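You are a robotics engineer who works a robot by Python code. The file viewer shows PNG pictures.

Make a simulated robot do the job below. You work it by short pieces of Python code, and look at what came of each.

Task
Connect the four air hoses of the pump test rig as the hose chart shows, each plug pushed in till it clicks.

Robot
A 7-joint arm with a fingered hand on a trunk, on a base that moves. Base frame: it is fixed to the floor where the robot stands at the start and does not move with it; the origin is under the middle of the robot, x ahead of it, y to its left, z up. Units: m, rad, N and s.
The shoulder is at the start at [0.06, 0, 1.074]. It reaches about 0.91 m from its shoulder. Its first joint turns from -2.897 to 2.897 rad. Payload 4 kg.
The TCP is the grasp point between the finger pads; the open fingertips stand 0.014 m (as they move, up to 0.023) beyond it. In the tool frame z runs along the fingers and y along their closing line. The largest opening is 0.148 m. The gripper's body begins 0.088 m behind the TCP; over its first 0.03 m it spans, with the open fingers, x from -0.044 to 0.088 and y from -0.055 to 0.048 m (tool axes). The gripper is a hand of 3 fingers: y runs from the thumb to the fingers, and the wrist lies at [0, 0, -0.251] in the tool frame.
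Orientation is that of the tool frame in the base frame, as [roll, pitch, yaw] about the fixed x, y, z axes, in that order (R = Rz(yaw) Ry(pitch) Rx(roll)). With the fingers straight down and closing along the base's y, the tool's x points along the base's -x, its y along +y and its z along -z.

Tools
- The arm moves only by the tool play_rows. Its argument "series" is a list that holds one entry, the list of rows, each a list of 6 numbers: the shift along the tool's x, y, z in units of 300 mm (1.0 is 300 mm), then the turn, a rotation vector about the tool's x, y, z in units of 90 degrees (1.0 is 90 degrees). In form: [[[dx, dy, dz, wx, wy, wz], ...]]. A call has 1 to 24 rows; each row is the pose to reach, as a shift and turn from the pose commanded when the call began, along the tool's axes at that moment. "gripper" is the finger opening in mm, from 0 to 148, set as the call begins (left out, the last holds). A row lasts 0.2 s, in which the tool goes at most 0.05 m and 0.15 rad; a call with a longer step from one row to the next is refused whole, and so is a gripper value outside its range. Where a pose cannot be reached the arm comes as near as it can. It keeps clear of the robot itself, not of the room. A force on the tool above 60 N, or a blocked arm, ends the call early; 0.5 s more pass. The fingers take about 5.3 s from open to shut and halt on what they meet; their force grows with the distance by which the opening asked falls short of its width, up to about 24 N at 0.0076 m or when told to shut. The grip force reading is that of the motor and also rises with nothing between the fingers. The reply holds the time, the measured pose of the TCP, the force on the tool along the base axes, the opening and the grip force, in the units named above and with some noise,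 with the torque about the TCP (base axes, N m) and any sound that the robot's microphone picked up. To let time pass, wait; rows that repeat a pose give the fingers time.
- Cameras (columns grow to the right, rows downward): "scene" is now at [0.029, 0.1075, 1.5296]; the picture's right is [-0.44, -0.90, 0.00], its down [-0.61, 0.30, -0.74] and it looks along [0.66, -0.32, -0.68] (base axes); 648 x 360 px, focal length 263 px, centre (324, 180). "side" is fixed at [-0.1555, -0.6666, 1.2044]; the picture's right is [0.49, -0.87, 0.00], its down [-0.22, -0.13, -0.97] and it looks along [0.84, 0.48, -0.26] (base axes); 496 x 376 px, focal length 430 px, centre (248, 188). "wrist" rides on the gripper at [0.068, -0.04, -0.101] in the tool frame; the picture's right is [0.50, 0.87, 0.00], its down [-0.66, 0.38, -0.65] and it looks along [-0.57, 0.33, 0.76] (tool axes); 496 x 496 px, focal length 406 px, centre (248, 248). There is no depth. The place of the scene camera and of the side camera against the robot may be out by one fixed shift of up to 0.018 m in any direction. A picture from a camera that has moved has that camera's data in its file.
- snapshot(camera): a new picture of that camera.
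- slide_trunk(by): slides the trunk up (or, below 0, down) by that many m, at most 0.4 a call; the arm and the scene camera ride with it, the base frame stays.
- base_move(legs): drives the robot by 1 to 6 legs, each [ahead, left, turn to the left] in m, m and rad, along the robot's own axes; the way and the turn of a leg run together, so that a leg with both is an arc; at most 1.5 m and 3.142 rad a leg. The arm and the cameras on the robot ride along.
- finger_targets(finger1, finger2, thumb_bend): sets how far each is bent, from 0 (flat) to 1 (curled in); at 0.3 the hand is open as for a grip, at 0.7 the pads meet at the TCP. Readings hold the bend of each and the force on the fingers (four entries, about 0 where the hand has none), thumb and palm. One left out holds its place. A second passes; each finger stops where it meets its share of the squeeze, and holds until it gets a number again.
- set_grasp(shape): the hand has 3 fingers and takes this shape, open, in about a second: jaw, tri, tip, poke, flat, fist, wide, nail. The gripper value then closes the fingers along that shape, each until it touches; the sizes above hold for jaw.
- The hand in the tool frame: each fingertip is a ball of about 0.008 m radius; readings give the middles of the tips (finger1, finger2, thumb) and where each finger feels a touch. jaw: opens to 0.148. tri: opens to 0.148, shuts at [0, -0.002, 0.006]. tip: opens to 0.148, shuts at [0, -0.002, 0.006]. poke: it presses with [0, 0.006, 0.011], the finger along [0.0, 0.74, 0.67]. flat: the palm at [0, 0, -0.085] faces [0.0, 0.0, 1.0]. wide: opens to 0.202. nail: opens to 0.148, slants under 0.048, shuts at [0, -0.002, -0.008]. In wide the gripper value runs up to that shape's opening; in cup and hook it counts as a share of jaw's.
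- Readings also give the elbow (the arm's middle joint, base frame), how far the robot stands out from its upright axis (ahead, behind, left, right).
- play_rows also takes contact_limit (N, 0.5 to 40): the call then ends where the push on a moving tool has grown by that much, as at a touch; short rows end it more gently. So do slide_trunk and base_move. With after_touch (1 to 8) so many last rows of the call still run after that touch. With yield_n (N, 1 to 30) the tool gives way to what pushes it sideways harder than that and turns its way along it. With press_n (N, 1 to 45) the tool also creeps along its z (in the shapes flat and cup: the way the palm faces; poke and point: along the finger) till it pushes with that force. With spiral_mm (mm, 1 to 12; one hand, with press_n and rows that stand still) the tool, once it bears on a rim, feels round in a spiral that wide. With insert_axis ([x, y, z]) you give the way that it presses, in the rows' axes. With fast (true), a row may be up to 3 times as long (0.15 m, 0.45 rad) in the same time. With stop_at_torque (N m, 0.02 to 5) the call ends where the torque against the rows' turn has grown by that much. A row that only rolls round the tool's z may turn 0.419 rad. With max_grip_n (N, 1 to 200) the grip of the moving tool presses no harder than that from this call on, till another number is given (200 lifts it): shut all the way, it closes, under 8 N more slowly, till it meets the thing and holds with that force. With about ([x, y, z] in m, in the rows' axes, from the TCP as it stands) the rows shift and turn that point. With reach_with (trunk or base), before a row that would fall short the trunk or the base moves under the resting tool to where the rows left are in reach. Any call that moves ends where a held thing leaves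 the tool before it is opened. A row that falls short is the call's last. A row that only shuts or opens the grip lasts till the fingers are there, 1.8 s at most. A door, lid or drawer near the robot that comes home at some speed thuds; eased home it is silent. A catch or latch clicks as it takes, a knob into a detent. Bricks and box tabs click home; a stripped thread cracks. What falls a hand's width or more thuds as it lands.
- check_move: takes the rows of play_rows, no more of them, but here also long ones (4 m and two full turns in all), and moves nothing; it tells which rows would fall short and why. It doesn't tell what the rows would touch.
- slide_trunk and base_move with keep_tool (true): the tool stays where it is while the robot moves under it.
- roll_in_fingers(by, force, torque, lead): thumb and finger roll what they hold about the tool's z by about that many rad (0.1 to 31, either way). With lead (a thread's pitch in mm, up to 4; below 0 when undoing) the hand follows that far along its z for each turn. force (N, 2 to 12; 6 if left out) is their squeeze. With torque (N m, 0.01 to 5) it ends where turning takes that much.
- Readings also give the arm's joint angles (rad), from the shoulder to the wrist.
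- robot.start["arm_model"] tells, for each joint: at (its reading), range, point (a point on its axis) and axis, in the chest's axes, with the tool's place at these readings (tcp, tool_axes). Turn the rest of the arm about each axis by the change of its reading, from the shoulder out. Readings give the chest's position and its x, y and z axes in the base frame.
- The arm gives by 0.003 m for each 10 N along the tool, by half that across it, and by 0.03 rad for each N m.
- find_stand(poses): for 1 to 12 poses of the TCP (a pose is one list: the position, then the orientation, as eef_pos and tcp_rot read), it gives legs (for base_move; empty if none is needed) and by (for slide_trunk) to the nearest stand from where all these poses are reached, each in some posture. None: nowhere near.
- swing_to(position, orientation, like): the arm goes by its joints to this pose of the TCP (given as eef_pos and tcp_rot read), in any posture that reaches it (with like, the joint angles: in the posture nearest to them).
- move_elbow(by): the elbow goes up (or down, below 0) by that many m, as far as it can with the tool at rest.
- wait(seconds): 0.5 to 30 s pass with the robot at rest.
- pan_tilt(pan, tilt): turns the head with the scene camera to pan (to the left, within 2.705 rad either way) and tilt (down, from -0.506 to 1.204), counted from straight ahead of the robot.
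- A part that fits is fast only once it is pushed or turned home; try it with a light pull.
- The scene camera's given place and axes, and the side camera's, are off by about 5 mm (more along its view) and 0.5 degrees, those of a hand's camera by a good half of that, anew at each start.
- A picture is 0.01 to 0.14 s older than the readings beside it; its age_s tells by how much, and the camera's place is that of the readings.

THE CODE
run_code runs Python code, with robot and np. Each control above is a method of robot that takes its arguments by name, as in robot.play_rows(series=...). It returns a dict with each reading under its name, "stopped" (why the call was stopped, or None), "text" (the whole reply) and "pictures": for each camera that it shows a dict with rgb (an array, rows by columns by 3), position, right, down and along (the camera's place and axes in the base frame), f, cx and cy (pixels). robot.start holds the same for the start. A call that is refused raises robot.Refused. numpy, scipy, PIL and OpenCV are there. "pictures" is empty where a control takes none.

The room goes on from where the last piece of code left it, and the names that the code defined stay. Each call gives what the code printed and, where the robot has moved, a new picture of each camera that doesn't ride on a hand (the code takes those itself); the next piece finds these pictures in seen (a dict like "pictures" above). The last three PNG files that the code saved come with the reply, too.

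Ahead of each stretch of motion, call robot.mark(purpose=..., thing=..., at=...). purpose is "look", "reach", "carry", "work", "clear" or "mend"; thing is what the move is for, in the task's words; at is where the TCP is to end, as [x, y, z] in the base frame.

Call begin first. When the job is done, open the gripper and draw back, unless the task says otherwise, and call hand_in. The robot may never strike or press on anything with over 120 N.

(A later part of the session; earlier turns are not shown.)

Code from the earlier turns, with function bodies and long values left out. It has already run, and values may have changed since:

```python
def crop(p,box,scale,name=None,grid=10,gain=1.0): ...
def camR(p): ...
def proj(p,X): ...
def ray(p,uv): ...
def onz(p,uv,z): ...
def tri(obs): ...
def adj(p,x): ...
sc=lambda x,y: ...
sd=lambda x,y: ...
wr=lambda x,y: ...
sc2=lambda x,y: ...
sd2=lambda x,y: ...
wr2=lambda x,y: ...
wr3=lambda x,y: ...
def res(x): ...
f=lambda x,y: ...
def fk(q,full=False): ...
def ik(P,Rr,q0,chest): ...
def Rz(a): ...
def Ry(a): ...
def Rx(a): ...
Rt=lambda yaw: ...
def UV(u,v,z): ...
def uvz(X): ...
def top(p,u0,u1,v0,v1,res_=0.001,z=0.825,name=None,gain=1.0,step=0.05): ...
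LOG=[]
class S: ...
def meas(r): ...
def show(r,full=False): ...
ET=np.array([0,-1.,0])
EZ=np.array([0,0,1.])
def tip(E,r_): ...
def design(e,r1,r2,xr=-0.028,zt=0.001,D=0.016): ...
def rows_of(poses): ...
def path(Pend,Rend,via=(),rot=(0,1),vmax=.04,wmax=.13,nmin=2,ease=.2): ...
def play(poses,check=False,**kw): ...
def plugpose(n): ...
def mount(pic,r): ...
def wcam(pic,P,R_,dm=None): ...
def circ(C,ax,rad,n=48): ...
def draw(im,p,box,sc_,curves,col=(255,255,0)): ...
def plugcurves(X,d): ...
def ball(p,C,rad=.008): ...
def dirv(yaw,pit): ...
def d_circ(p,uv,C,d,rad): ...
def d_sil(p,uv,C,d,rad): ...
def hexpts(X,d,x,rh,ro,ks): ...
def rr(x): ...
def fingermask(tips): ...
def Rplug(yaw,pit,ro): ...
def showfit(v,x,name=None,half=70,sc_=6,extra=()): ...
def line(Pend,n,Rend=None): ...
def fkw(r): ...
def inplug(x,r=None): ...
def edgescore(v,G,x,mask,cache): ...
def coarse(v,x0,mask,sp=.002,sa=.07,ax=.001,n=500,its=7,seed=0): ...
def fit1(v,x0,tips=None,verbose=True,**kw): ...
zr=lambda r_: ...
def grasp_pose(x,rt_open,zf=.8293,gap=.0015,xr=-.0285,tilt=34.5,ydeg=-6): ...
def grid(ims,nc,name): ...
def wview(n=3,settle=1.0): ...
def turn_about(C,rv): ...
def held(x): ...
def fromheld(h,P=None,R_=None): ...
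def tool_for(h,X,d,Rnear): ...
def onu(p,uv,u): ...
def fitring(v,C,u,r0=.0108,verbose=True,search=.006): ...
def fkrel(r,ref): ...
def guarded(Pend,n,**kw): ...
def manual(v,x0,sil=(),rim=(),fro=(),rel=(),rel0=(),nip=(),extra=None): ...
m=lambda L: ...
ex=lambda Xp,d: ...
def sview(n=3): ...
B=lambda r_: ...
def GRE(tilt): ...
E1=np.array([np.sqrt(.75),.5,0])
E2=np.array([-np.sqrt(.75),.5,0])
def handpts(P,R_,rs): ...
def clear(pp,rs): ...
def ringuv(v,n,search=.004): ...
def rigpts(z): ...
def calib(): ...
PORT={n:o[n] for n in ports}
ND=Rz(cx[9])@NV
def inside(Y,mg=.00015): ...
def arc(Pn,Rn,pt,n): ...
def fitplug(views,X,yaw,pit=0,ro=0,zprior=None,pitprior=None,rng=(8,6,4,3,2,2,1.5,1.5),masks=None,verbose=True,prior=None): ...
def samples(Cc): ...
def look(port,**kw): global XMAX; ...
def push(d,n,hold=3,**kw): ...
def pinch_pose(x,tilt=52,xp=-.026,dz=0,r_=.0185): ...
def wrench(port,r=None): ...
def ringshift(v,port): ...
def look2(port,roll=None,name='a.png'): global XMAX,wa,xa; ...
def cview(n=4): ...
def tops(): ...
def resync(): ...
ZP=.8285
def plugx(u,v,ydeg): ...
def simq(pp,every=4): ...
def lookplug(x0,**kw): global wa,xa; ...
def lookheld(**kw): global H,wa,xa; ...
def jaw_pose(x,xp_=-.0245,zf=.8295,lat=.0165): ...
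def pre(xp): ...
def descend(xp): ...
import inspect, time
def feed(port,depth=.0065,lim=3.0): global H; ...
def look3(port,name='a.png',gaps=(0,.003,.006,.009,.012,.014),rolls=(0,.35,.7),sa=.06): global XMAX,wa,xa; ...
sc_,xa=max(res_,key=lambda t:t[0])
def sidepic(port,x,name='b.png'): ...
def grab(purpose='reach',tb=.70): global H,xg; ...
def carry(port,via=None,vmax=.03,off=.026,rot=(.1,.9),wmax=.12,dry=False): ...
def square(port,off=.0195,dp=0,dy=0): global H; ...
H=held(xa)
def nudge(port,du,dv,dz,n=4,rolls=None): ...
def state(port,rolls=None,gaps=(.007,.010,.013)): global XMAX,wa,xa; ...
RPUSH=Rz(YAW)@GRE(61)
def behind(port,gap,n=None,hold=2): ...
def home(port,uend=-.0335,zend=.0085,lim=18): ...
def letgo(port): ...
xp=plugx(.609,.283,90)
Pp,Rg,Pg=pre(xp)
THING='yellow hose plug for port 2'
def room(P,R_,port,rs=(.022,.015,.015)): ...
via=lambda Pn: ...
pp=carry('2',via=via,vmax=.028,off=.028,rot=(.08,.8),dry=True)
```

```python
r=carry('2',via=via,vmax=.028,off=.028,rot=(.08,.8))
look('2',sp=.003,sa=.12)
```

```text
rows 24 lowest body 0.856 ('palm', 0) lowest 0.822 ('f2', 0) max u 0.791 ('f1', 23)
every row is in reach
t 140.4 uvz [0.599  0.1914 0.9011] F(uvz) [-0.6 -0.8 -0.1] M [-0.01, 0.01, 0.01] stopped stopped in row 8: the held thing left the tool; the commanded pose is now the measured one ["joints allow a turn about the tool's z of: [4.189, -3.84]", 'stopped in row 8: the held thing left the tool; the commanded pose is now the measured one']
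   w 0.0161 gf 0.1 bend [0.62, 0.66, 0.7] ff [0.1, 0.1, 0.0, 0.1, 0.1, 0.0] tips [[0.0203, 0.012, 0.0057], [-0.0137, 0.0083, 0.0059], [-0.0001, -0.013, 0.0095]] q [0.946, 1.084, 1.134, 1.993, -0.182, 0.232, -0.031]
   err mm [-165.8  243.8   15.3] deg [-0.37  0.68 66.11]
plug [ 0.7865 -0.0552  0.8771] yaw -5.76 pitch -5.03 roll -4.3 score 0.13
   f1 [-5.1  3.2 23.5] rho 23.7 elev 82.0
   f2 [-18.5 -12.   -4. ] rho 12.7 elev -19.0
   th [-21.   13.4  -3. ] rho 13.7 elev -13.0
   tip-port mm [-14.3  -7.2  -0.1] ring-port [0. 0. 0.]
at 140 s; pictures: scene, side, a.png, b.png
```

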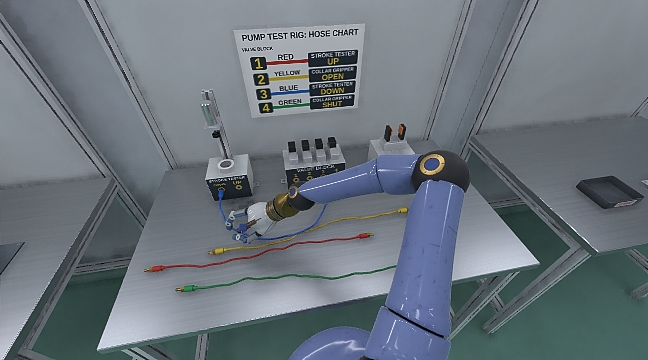

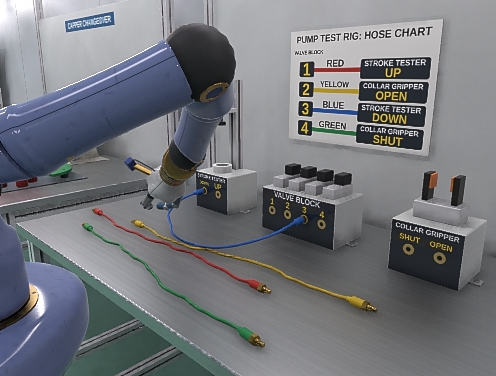

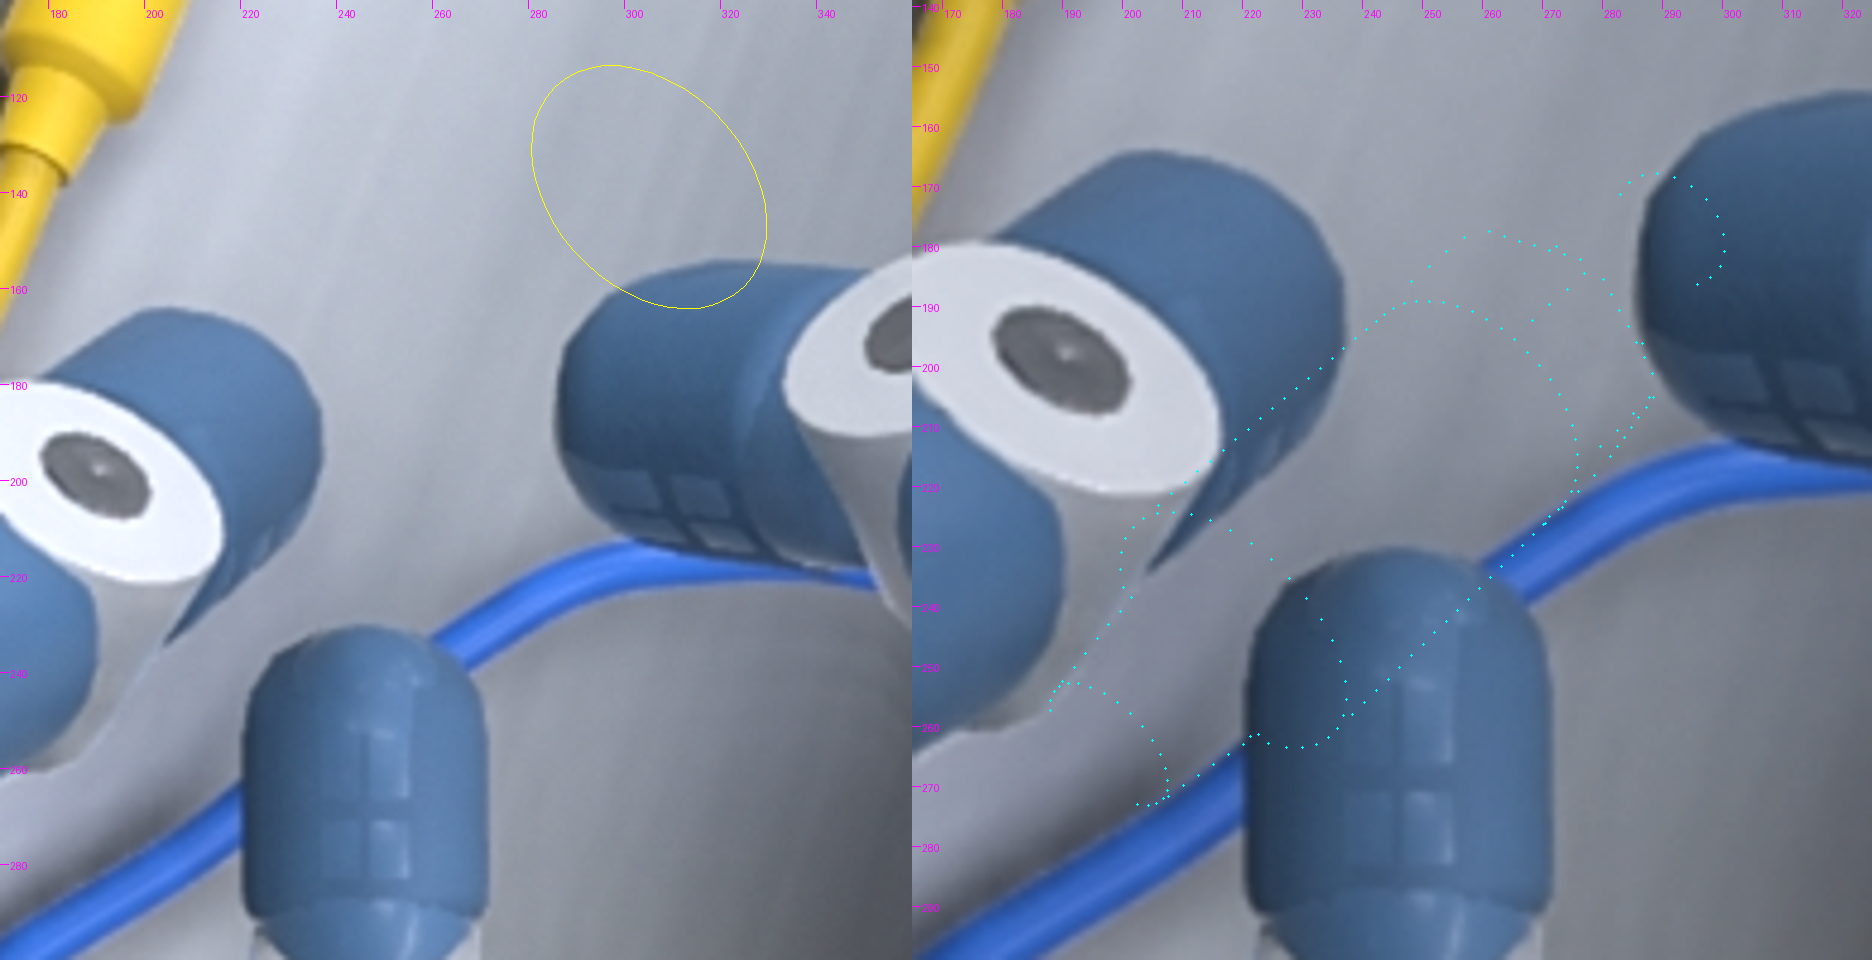

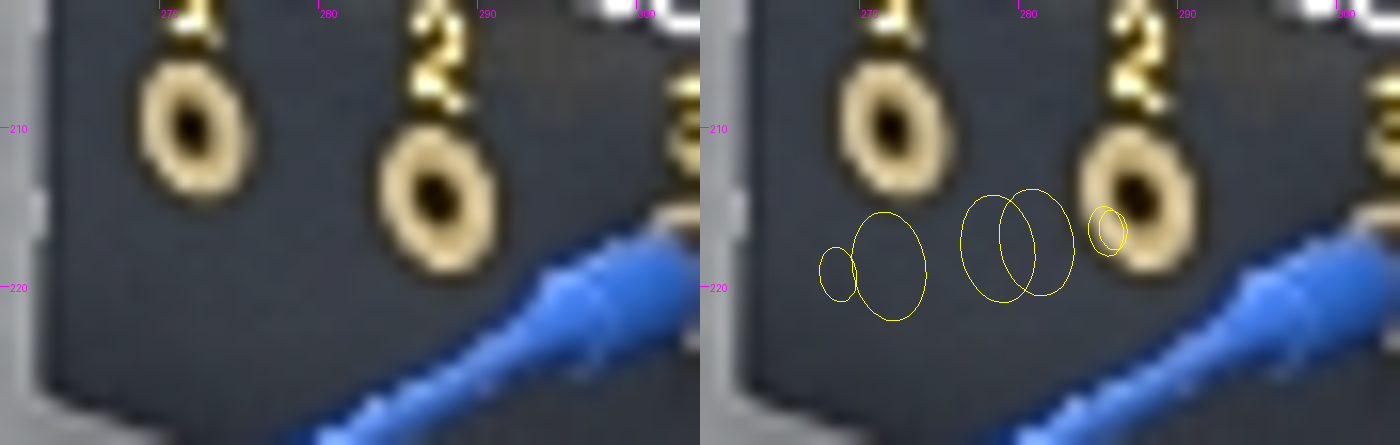

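```python
resync();print(uvz(S.P))
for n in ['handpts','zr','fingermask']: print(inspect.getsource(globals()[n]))
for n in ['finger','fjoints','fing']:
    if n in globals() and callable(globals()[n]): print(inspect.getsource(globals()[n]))
n2=np.array([.5,.866,0])
for r in LOG:
    t=np.array(r['fingertips']);print(r['time'],r['shape'],r['bend'],[r['finger forces'][i] for i in(0,1,4)],'gf',r['grip_force'],'f2 r,off,z',(np.r_[t[1]@E2,t[1]@n2,t[1,2]]*1000).round(1),'th',(t[2]*1000).round(1),'d',round(np.linalg.norm(t[1]-t[2])*1000,1))
wa=wview();crop(wa,(0,0,496,496),2,name='a.png',grid=20,gain=1.1);tops()
```

```text
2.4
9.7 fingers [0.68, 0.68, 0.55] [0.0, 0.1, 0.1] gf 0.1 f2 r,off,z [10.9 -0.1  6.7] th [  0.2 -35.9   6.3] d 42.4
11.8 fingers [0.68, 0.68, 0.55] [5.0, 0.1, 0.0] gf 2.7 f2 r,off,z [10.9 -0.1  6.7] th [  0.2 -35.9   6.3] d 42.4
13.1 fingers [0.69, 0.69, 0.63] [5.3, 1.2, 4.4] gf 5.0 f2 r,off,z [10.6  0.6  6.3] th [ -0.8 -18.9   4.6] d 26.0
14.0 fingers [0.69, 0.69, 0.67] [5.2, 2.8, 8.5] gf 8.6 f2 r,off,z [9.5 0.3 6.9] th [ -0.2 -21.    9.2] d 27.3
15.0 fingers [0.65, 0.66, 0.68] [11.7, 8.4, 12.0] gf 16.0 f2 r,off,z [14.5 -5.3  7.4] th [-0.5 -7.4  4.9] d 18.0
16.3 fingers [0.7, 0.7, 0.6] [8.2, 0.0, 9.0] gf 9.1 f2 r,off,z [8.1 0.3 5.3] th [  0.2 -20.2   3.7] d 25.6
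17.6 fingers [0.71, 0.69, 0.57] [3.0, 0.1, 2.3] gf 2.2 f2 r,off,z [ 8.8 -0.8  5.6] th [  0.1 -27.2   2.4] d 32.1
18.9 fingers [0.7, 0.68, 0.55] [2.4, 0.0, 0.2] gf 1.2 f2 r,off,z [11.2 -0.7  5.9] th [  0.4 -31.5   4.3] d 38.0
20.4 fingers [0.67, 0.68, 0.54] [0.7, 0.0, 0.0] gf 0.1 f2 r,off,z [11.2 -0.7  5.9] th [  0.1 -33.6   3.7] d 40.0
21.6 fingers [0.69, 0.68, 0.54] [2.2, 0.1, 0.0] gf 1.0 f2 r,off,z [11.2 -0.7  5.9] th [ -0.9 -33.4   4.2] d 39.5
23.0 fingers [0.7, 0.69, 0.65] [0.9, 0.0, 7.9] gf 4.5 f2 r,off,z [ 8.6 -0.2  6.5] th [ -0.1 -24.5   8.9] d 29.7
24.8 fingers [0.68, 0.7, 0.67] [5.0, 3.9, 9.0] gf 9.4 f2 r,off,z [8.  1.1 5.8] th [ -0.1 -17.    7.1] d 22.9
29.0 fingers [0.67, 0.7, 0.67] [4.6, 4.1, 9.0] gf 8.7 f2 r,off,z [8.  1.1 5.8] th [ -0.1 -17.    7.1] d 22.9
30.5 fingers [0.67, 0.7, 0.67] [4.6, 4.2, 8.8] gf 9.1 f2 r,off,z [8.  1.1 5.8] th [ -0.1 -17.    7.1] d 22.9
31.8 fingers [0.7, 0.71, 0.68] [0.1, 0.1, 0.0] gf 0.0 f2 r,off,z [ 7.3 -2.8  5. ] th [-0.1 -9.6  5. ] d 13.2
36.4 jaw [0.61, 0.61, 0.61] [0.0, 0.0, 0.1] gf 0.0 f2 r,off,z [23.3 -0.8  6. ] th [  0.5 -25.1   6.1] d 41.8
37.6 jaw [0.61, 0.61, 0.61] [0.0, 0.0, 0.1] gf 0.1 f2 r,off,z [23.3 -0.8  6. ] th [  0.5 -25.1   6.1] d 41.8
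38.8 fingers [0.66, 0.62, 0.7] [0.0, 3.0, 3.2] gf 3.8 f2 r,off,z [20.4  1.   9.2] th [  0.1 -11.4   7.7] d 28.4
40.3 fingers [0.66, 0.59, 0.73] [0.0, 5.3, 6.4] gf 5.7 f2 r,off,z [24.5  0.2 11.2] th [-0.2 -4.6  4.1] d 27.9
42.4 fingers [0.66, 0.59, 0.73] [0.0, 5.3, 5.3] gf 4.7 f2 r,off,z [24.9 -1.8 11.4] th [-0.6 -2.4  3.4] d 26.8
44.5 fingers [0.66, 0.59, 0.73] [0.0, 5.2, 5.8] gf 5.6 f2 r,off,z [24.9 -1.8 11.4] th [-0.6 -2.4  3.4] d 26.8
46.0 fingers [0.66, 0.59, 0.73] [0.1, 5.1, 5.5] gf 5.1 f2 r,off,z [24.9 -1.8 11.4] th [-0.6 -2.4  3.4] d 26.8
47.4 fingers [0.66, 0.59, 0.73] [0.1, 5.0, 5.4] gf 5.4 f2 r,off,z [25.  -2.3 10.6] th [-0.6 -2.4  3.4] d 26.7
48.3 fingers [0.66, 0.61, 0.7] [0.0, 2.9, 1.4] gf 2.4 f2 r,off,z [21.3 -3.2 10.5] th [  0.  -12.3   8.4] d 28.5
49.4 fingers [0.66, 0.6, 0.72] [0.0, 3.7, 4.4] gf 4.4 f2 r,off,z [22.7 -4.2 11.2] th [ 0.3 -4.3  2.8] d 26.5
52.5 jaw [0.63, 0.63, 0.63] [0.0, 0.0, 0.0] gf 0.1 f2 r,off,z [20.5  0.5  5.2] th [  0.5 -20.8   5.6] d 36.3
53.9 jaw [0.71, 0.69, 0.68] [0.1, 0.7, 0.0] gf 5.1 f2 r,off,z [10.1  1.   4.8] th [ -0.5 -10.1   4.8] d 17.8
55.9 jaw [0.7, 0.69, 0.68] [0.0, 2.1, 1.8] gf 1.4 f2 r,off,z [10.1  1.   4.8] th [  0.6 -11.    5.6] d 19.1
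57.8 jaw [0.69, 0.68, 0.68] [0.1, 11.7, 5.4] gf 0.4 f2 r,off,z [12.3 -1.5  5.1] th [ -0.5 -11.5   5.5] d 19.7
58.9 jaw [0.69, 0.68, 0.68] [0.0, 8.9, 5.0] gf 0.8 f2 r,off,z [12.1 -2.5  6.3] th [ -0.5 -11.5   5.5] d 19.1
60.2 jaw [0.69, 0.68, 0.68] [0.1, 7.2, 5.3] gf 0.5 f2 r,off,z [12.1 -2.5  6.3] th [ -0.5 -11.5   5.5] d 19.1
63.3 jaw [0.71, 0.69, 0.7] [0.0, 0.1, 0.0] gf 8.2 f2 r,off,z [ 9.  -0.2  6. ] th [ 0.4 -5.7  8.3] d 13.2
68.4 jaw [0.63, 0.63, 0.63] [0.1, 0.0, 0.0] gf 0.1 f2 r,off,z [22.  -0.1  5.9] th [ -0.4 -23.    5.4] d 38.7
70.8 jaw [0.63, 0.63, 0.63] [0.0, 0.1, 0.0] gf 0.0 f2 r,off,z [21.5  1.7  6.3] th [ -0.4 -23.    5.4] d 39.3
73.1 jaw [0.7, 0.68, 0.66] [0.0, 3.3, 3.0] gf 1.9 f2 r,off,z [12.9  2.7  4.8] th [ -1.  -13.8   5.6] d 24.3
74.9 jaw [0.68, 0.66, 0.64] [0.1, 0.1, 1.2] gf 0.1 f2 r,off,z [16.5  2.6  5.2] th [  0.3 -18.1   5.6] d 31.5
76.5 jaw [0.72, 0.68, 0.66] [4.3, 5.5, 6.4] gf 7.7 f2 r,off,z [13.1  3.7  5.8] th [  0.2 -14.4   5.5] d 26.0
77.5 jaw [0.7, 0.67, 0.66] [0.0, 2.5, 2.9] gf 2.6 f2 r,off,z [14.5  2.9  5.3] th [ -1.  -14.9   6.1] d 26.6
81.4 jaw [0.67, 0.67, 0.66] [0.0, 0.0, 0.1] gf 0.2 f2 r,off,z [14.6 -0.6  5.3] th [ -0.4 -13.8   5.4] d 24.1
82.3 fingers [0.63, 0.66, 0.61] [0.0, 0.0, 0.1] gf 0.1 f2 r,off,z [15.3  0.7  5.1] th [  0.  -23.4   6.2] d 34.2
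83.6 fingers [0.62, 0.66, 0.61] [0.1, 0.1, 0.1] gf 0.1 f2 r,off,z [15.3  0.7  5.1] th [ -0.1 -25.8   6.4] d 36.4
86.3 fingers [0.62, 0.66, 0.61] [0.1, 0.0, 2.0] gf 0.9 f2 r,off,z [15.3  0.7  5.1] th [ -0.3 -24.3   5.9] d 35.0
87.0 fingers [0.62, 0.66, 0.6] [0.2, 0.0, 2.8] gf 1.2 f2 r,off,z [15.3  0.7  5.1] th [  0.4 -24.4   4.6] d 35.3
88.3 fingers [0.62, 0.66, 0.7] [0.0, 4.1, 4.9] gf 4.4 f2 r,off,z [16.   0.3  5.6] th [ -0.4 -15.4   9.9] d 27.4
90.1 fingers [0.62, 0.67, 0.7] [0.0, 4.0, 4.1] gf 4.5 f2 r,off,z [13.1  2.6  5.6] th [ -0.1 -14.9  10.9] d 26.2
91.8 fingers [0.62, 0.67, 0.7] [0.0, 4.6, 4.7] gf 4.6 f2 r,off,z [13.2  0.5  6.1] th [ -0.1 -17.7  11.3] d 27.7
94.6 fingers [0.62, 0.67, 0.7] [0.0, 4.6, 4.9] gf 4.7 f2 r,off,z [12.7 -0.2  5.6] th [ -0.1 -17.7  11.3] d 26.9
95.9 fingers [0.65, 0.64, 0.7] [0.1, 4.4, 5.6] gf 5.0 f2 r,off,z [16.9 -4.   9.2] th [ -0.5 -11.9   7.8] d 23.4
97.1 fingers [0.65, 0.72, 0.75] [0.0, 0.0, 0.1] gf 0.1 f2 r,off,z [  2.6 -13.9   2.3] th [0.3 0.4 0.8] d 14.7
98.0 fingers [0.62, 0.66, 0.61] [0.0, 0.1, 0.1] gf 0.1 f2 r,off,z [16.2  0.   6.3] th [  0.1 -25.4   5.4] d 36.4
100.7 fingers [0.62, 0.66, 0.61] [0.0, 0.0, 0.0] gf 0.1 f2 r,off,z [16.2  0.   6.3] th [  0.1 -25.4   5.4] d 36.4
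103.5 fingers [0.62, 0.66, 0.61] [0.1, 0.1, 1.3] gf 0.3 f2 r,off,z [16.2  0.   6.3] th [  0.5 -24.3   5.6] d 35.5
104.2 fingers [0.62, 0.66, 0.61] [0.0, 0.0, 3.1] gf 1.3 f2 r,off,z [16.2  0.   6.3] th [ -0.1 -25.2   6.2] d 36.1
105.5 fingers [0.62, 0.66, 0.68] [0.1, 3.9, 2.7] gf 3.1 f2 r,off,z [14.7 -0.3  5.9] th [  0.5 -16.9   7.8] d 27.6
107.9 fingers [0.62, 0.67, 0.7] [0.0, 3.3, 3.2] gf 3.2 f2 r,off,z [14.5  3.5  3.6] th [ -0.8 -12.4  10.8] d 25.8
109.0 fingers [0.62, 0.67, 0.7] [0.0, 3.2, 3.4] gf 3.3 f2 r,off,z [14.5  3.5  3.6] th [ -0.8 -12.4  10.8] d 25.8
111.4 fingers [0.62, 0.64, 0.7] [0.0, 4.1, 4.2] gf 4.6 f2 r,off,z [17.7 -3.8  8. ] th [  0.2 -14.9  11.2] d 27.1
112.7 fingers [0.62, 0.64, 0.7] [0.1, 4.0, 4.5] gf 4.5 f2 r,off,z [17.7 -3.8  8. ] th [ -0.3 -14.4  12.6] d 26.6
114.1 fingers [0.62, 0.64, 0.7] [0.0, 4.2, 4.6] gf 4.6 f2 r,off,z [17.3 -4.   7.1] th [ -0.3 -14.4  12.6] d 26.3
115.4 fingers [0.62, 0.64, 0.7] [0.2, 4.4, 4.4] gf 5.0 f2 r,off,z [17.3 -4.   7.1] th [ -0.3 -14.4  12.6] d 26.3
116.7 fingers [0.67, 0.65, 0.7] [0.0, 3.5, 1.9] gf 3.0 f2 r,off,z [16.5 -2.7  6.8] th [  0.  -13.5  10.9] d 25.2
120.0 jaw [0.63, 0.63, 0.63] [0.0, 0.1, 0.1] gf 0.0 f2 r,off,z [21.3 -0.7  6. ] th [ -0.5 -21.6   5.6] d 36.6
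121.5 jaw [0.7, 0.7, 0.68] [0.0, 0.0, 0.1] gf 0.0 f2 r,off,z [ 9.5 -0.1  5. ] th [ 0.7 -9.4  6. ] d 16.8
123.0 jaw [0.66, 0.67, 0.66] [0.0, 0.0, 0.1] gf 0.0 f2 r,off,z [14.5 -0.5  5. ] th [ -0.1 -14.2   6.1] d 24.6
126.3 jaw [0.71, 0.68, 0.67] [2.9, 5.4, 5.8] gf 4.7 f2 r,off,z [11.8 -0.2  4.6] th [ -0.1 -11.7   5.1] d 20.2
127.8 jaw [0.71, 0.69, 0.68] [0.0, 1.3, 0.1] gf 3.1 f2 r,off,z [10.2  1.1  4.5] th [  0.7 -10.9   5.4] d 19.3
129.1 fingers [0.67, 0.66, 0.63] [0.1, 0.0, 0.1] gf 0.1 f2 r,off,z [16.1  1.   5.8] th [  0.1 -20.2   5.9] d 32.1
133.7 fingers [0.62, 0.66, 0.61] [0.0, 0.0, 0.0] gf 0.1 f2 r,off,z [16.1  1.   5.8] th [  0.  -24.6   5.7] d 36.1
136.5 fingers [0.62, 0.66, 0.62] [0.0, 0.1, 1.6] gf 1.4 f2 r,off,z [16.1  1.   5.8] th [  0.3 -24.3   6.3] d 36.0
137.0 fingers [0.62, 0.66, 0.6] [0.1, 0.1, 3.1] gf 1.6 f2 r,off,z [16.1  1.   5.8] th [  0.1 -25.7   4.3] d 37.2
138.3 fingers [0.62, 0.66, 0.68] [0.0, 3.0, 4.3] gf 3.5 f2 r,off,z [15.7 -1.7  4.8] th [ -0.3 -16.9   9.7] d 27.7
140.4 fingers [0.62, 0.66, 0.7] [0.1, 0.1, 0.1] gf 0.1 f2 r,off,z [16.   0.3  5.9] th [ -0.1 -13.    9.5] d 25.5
at 140 s; pictures: a.png, b.png
```

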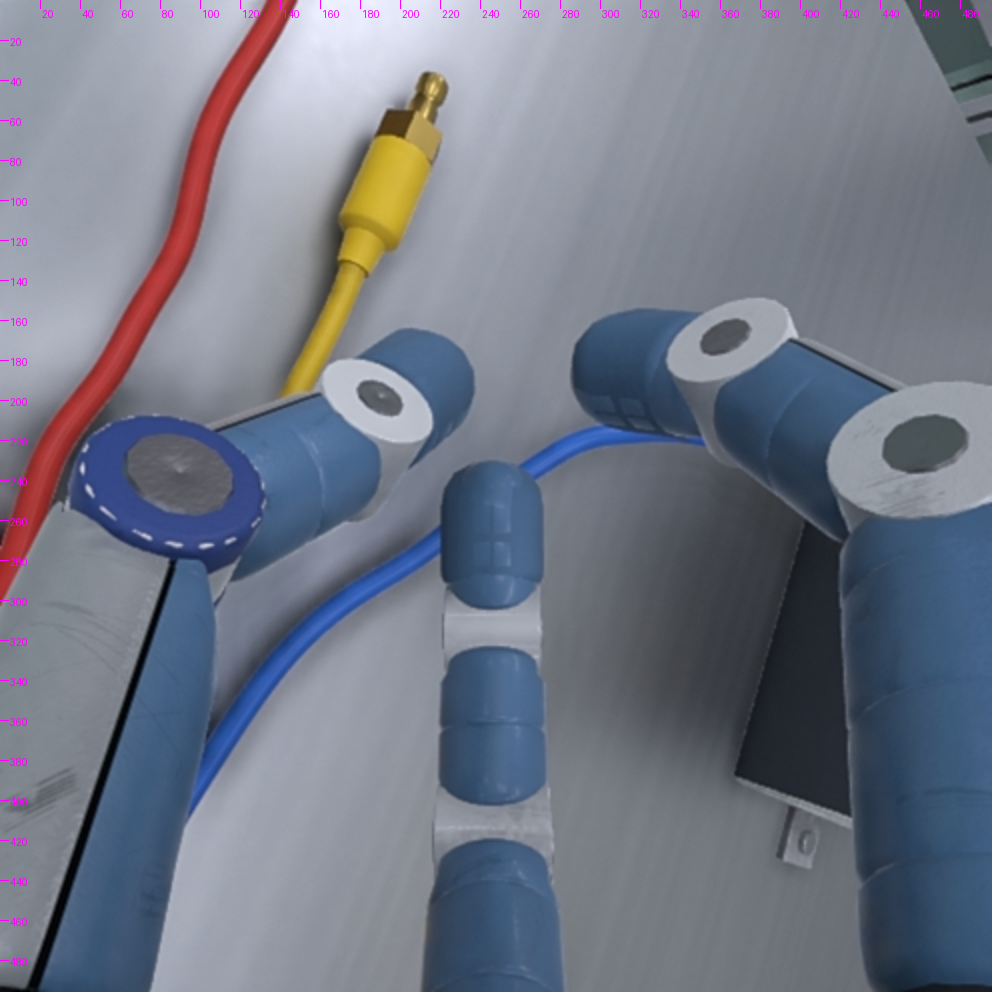

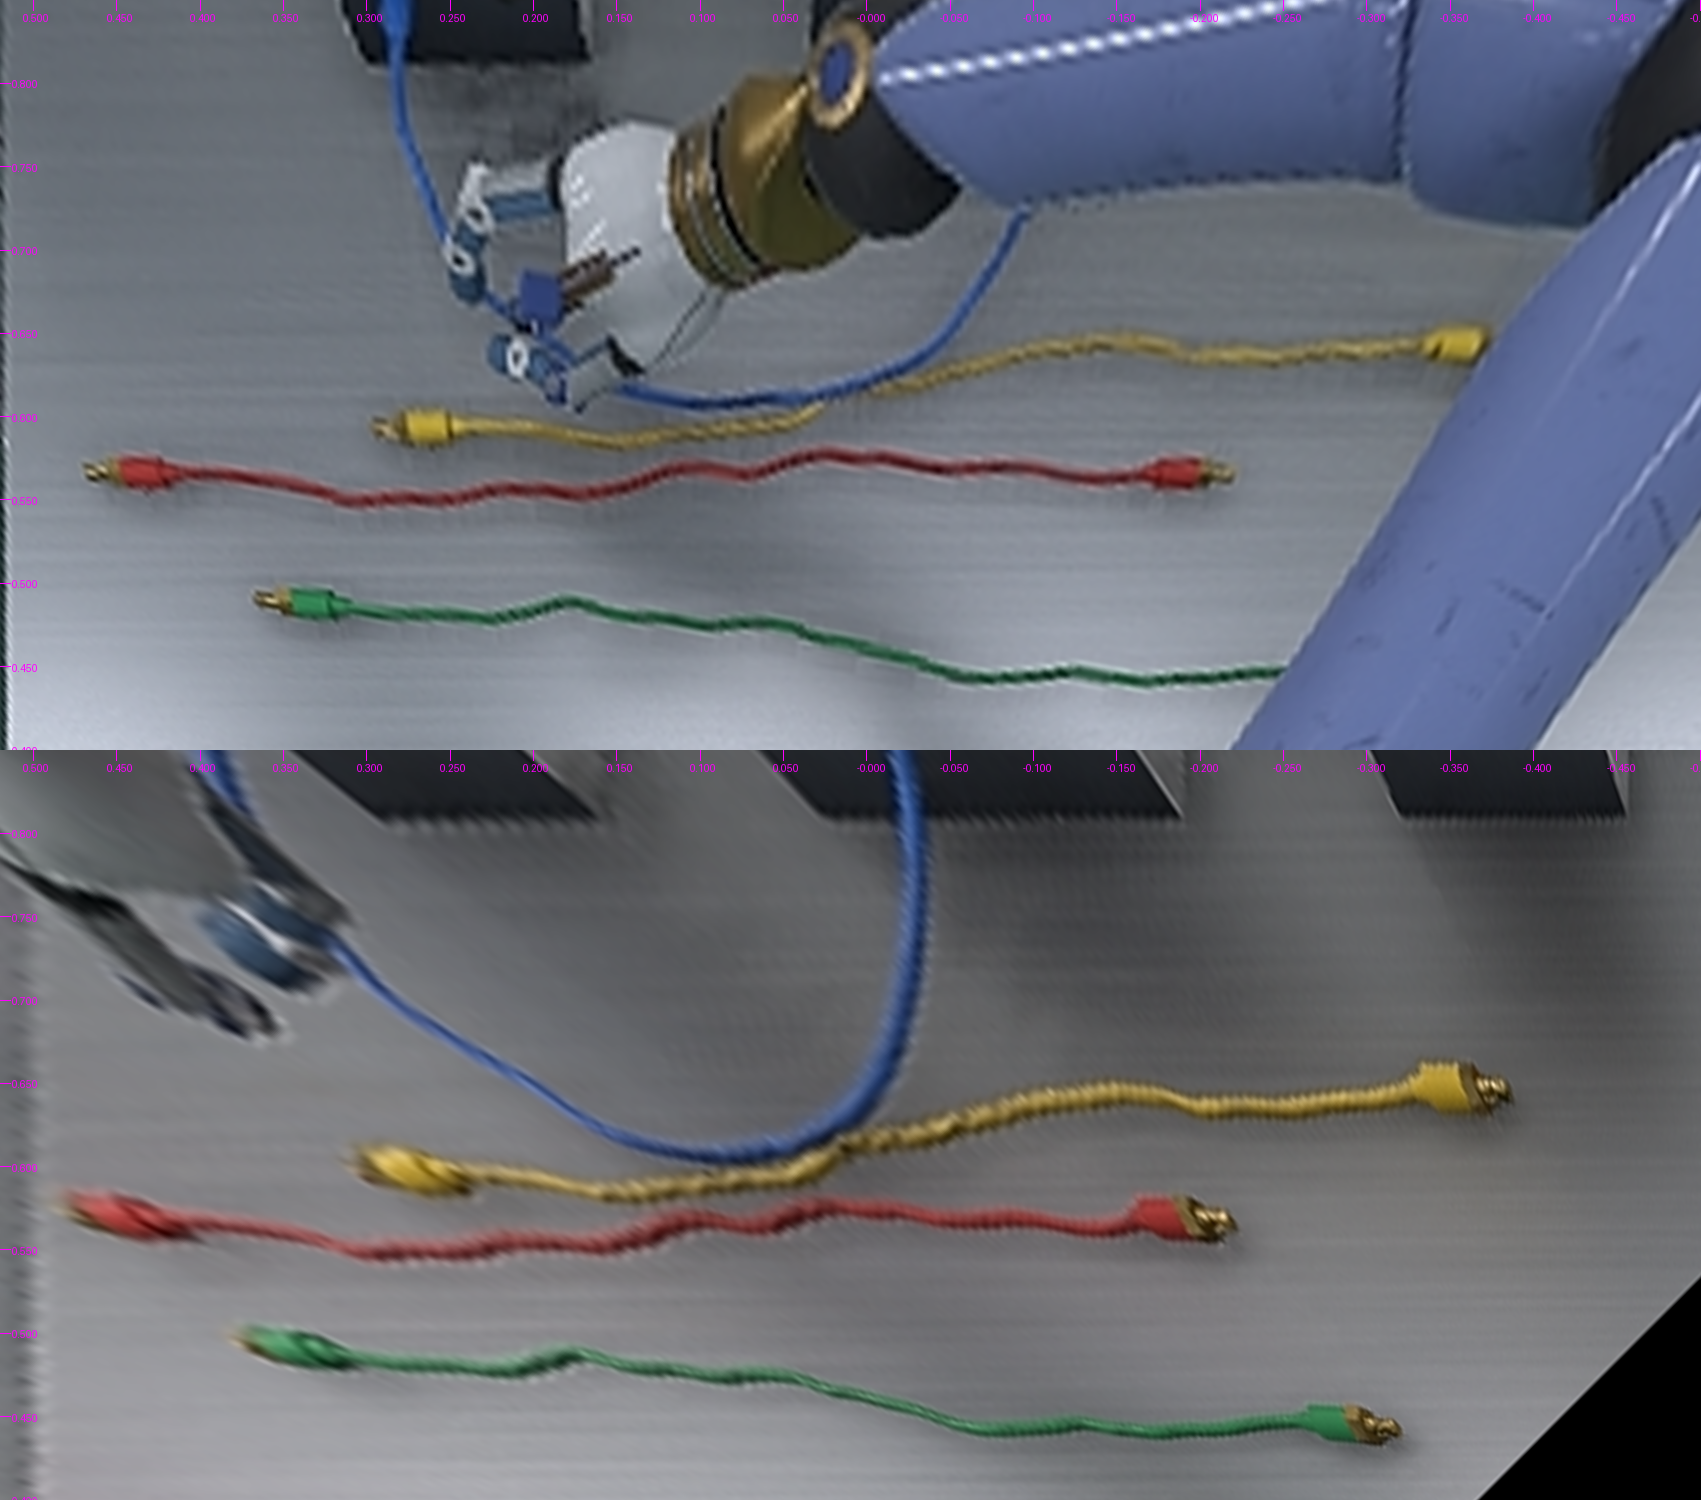

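```python
def GRF(tilt,th,f2):
    l=th-f2;l/=np.linalg.norm(l);a=EZ-l*(EZ@l);a/=np.linalg.norm(a);up=np.cross(a,l)
    if up@E1<0: print('sign')
    t=np.radians(tilt);return np.array([a*np.sin(t)+up*np.cos(t),l,-a*np.cos(t)+up*np.sin(t)])
for rt,r2 in((.008,.0214),(.005,.0234),(.0025,.025)):
  for tilt in(42,46,50,54):
    th=tip(ET,rt);f2=E2*r2+EZ*.007;G=GRF(tilt,th,f2);mid=(th+f2)/2
    hp=handpts(-G@mid,G,[.024,r2,rt])
    print(rt,tilt,'low mm',{n:round((c[2]-r_)*1000,1) for n,(c,r_) in hp.items() if n in('th','thD','thP','f2D','palm','cam')},'f1',(hp['f1'][0]*1000).round(0),'f1D',(hp['f1D'][0]*1000).round(0),'cam',(hp['cam'][0]*1000).round(0),'f2P',(hp['f2P'][0]*1000).round(0),'thD',(hp['thD'][0]*1000).round(0),'thP',(hp['thP'][0]*1000).round(0))
```

```text
0.008 42 low mm {'f2D': np.float64(0.8), 'th': np.float64(-8.0), 'thD': np.float64(-6.0), 'thP': np.float64(6.6), 'cam': np.float64(81.8), 'palm': np.float64(37.8)} f1 [21. 14. 19.] f1D [21. 18. 39.] cam [-55.  97. 104.] f2P [-38. -37.  32.] thD [-18.  25.   3.] thP [-49.  40.  18.]
0.008 46 low mm {'f2D': np.float64(-0.2), 'th': np.float64(-8.0), 'thD': np.float64(-7.3), 'thP': np.float64(3.1), 'cam': np.float64(77.7), 'palm': np.float64(32.2)} f1 [20. 14. 21.] f1D [19. 18. 41.] cam [-62.  97. 100.] f2P [-40. -37.  29.] thD [-19.  25.   2.] thP [-50.  40.  14.]
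0.008 50 low mm {'f2D': np.float64(-1.2), 'th': np.float64(-8.0), 'thD': np.float64(-8.6), 'thP': np.float64(-0.5), 'cam': np.float64(73.1), 'palm': np.float64(26.2)} f1 [19. 14. 22.] f1D [16. 18. 42.] cam [-69.  97.  95.] f2P [-42. -37.  26.] thD [-19.  25.   0.] thP [-51.  40.  11.]
0.008 54 low mm {'f2D': np.float64(-2.3), 'th': np.float64(-8.0), 'thD': np.float64(-9.9), 'thP': np.float64(-4.1), 'cam': np.float64(68.1), 'palm': np.float64(19.8)} f1 [17. 14. 23.] f1D [13. 18. 43.] cam [-75.  97.  90.] f2P [-44. -37.  23.] thD [-19.  25.  -1.] thP [-52.  40.   7.]
0.005 42 low mm {'f2D': np.float64(1.7), 'th': np.float64(-8.0), 'thD': np.float64(-7.0), 'thP': np.float64(4.0), 'cam': np.float64(74.7), 'palm': np.float64(36.5)} f1 [20. 18. 17.] f1D [19. 24. 37.] cam [-63. 102.  97.] f2P [-36. -36.  34.] thD [-20.  25.   2.] thP [-52.  39.  15.]
0.005 46 low mm {'f2D': np.float64(0.8), 'th': np.float64(-8.0), 'thD': np.float64(-8.4), 'thP': np.float64(0.3), 'cam': np.float64(70.1), 'palm': np.float64(30.9)} f1 [18. 18. 19.] f1D [17. 24. 38.] cam [-69. 102.  92.] f2P [-38. -36.  31.] thD [-20.  25.   1.] thP [-53.  39.  11.]
0.005 50 low mm {'f2D': np.float64(-0.1), 'th': np.float64(-8.0), 'thD': np.float64(-9.7), 'thP': np.float64(-3.4), 'cam': np.float64(65.0), 'palm': np.float64(24.8)} f1 [17. 18. 20.] f1D [14. 24. 39.] cam [-75. 102.  87.] f2P [-40. -36.  28.] thD [-20.  25.  -1.] thP [-54.  39.   8.]
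0.005 54 low mm {'f2D': np.float64(-1.1), 'th': np.float64(-8.0), 'thD': np.float64(-11.1), 'thP': np.float64(-7.2), 'cam': np.float64(59.5), 'palm': np.float64(18.3)} f1 [16. 18. 21.] f1D [11. 24. 40.] cam [-81. 102.  82.] f2P [-42. -36.  25.] thD [-20.  25.  -2.] thP [-54.  39.   4.]
0.0025 42 low mm {'f2D': np.float64(2.5), 'th': np.float64(-8.0), 'thD': np.float64(-7.8), 'thP': np.float64(1.9), 'cam': np.float64(68.5), 'palm': np.float64(35.3)} f1 [18. 22. 16.] f1D [17. 28. 35.] cam [-69. 104.  90.] f2P [-34. -36.  35.] thD [-20.  24.   1.] thP [-55.  37.  13.]
0.0025 46 low mm {'f2D': np.float64(1.7), 'th': np.float64(-8.0), 'thD': np.float64(-9.2), 'thP': np.float64(-1.9), 'cam': np.float64(63.4), 'palm': np.float64(29.5)} f1 [17. 22. 17.] f1D [15. 28. 36.] cam [-75. 104.  85.] f2P [-37. -36.  33.] thD [-21.  24.  -0.] thP [-55.  37.   9.]
0.0025 50 low mm {'f2D': np.float64(0.8), 'th': np.float64(-8.0), 'thD': np.float64(-10.7), 'thP': np.float64(-5.8), 'cam': np.float64(58.0), 'palm': np.float64(23.3)} f1 [16. 22. 18.] f1D [12. 28. 37.] cam [-81. 104.  80.] f2P [-39. -36.  30.] thD [-20.  24.  -2.] thP [-56.  37.   5.]
0.0025 54 low mm {'f2D': np.float64(-0.2), 'th': np.float64(-8.0), 'thD': np.float64(-12.1), 'thP': np.float64(-9.7), 'cam': np.float64(52.1), 'palm': np.float64(16.8)} f1 [14. 22. 19.] f1D [10. 28. 38.] cam [-87. 104.  74.] f2P [-41. -36.  27.] thD [-20.  24.  -3.] thP [-56.  37.   1.]
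at 140 s; pictures: none, as the robot has not moved
```

```python
N2=np.array([.5,np.sqrt(.75),0]);TILT=44;THP=tip(ET,.008)-EZ*.001;F2O=tip(E2,.031);F2C=E2*.0212+N2*.0012+EZ*.007
def jaw_pose(x,xp_=-.0215,zf=.8295,lat=.0160):
    G=GRF(TILT,THP,F2C);a,b=G@F2O,G@THP
    ro=np.arcsin((a[2]-b[2]-.0008)/np.linalg.norm(a-b));R_=Rz(x[3])@Rx(ro)@G
    th=x[:3]+Rz(x[3])@[xp_,lat,0];th[2]=zf;return th-R_@THP,R_
def shape():
    r=robot.finger_targets(finger1=0.61,finger2=0.585,thumb_bend=0.69);show(r);return r
a_=uvz(onz(wa,np.array([194.,94.]),ZP));b_=uvz(onz(wa,np.array([178.,130.]),ZP));c_=uvz(onz(wa,np.array([216.,44.]),ZP));print(a_,b_)
yd=np.degrees(np.arctan2(c_[1]-b_[1],c_[0]-b_[0]));print(yd)
xp=plugx(a_[0],a_[1],yd);Pp,Rg,Pg=pre(xp)
print([(Rz(xp[3]).T@(Pg+Rg@t-xp[:3])*1000).round(1) for t in(THP,F2O,F2C)])
robot.mark(purpose='mend',thing=THING,at=Pg.tolist())
r=shape()
pp=path(Pp,Rg,via=[(S.P+Pp)/2+[0,0,.005]],vmax=.02,wmax=.1);clear(pp,[.024,.031,.008])
print(robot.check_move(series=[rows_of(pp)])['text'].split('\n')[0])
r=play(pp,max_grip_n=10);lookplug(xp)
```

```text
[0.5917 0.2624 0.8285] [0.5921 0.2416 0.8285]
91.2569000440802
[array([-21.5,  16. ,   1. ]), array([-25.6, -19.4,   1.8]), array([-21.5, -10.5,   2.8])]
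t 141.3 uvz [0.5992 0.1913 0.9008] F(uvz) [0.6 0.2 0.1] M [0.0, -0.01, 0.02] stopped None ['mean force: [0.3, 0.08, 0.0]']
   w 0.0161 gf 0.0 bend [0.61, 0.58, 0.69] ff [0.0, 0.0, 0.0, 0.0, 0.0, 0.0] tips [[0.0213, 0.013, 0.0056], [-0.0257, 0.0148, 0.006], [-0.0002, -0.0094, 0.0064]] q [0.946, 1.086, 1.134, 1.993, -0.182, 0.232, -0.033]
   err mm [ 0.6 -0.7 -0.2] deg [ 0.   -0.    0.11]
rows 8 lowest body 0.875 ('palm', 7) lowest 0.833 ('th', 7) max u 0.64 ('f2P', 4)
every row is in reach
t 143.3 uvz [0.5824 0.2383 0.8504] F(uvz) [ 1.   0.9 -0.5] M [0.01, -0.05, 0.0] stopped None ["joints allow a turn about the tool's z of: [4.712, -3.491]"]
   w 0.0161 gf 0.1 bend [0.61, 0.58, 0.69] ff [0.0, 0.0, 0.1, 0.0, 0.0, 0.1] tips [[0.0213, 0.013, 0.0056], [-0.0257, 0.0148, 0.006], [-0.0002, -0.0094, 0.0064]] q [0.702, 1.07, 0.995, 1.943, -0.426, 0.178, -0.253]
   err mm [1.1 0.6 0.9] deg [ 0.11 -0.22 -0.05]
free fit [0.5885 0.2768 0.8308] -0.8
plug [0.5905 0.279  0.8286] yaw 91.48 pitch 0.04 roll 1.2 score 0.65
   f1 [-19.2  15.4  33.3] rho 36.7 elev 65.0
   f2 [-45.  -18.8  13.8] rho 23.3 elev 36.0
   th [-40.8  16.   11. ] rho 19.4 elev 35.0
at 143 s; pictures: scene, side, a.png
```

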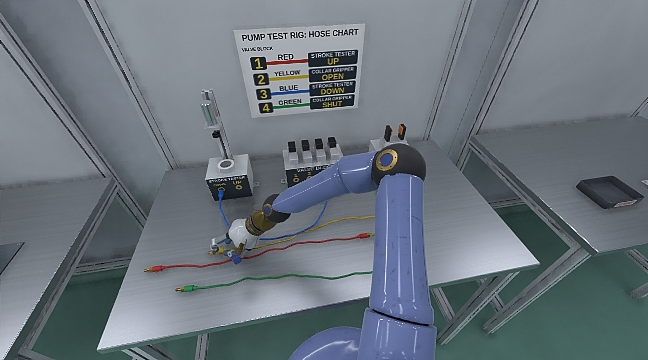

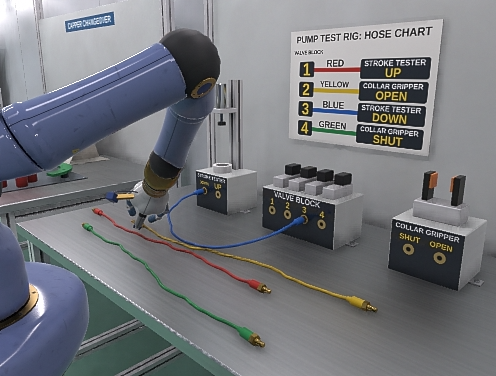

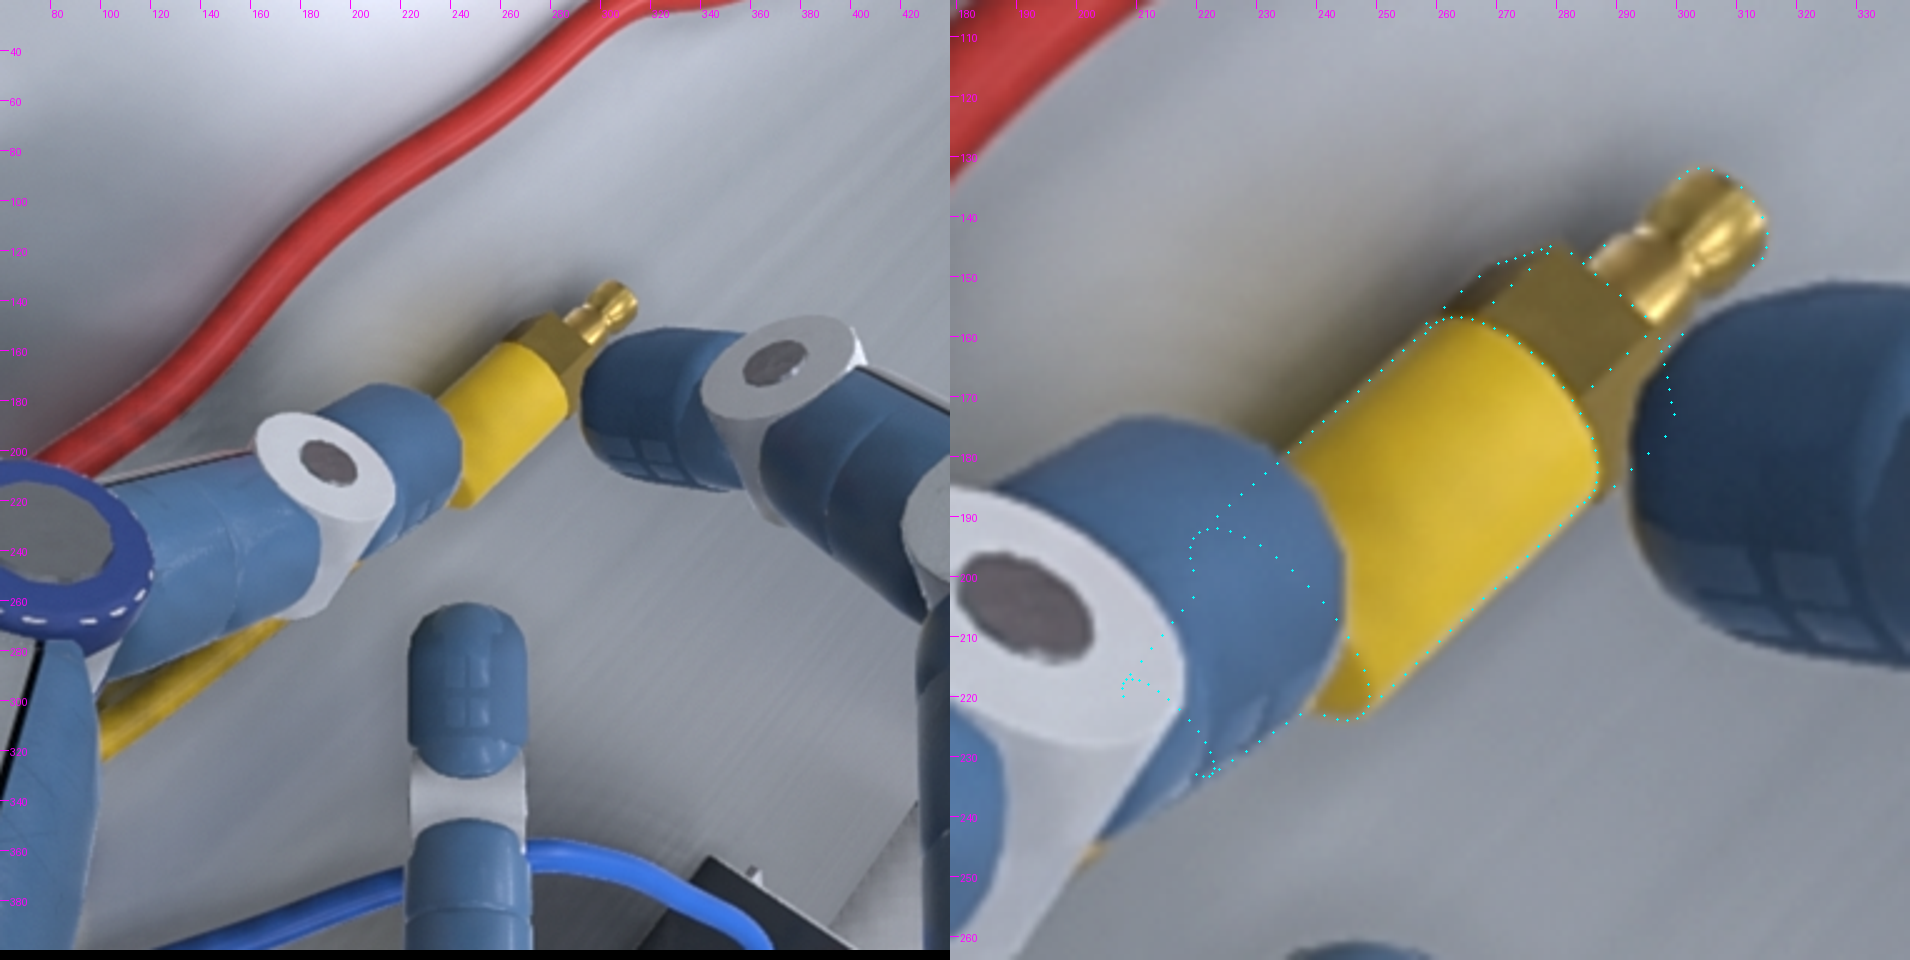

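```python
THP=np.array([0,-.0088,.0058]);F2O=tip(E2,.0303);F2C=E2*.0207+N2*.0012+EZ*.007
def grab(purpose='reach',b2=.69):
    global H,xg
    xg=xa.copy();Pg,Rg=jaw_pose(xg,zf=ZP)
    robot.mark(purpose=purpose,thing=THING,at=Pg.tolist())
    ref=(S.P.copy(),S.R.copy(),S.r)
    pp=path(Pg+[0,0,.004],Rg,via=[Pg+[0,0,.008]-.004*dirv(xg[3],0)],vmax=.0065,rot=(0,.7))+[(Pg+[0,0,z],Rg) for z in(.003,.002,.001,0,-.001,-.002)]
    r=play(pp,contact_limit=2.2);Pm=fkrel(r,ref)
    if r['stopped']: S.P=Pg.copy();S.P[2]=Pm[2]
    print('   touch at mm',(uvz(Pm-Pg)*1000).round(1))
    assert np.linalg.norm(Pm-Pg)<.0032
    r=robot.finger_targets(finger2=b2);show(r)
    x=xg.copy();x[:3]+=Rz(xg[3])@[.0005,.003,0];H=held(x)
    lookheld(sp=.003,sa=.12)
grab('mend')
```

```text
t 146.2 uvz [0.5817 0.2575 0.8387] F(uvz) [1.1 1.2 4.2] M [0.04, -0.02, -0.01] stopped stopped in row 11: the force on the tool changed by as much as was asked; the commanded pose now lies on the row's line, as far along as the tool got ['touch: [-, -, [-0.0053, -0.0108, 0.0152]]', "joints allow a turn about the tool's z of: [4.712, -3.491]", "stopped in row 11: the force on the tool changed by as much as was asked; the commanded pose now lies on the row's line, as far along as the tool got"]
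   w 0.0161 gf 2.4 bend [0.61, 0.58, 0.69] ff [0.0, 0.1, 0.0, 0.0, 3.9, 0.1] tips [[0.0213, 0.013, 0.0056], [-0.0267, 0.0148, 0.0051], [-0.0002, -0.0094, 0.0064]] q [0.635, 1.101, 0.974, 1.885, -0.412, 0.199, -0.237]
   err mm [0.9 0.4 3.4] deg [-0.07 -0.05 -0.01]
   touch at mm [0.8 0.2 1.9]
t 147.4 uvz [0.5814 0.2574 0.8387] F(uvz) [0.7 0.7 2.4] M [0.01, -0.02, -0.01] stopped None ['mean force: [0.32, -0.16, 3.79]', 'touch: [-, [-0.0166, 0.0061, 0.0117], [-0.0053, -0.0094, 0.0122]]']
   w 0.0163 gf 1.7 bend [0.61, 0.61, 0.69] ff [0.0, 1.9, 0.0, 0.1, 3.0, 0.0] tips [[0.0213, 0.013, 0.0056], [-0.0195, 0.0121, 0.0097], [-0.0002, -0.0094, 0.0064]] q [0.635, 1.101, 0.972, 1.887, -0.412, 0.199, -0.237]
   err mm [ 0.6  0.3 -0.5] deg [-0.07 -0.05 -0.01]
plug [0.5836 0.2798 0.83  ] yaw 99.34 pitch 0.56 roll 2.6 score 0.63
   f1 [ 0.5  8.2 21.9] rho 23.4 elev 70.0
   f2 [-24.  -16.6   0.2] rho 16.6 elev 1.0
   th [-21.   12.3  -0.2] rho 12.3 elev -1.0
at 148 s; pictures: scene, side, a.png
```

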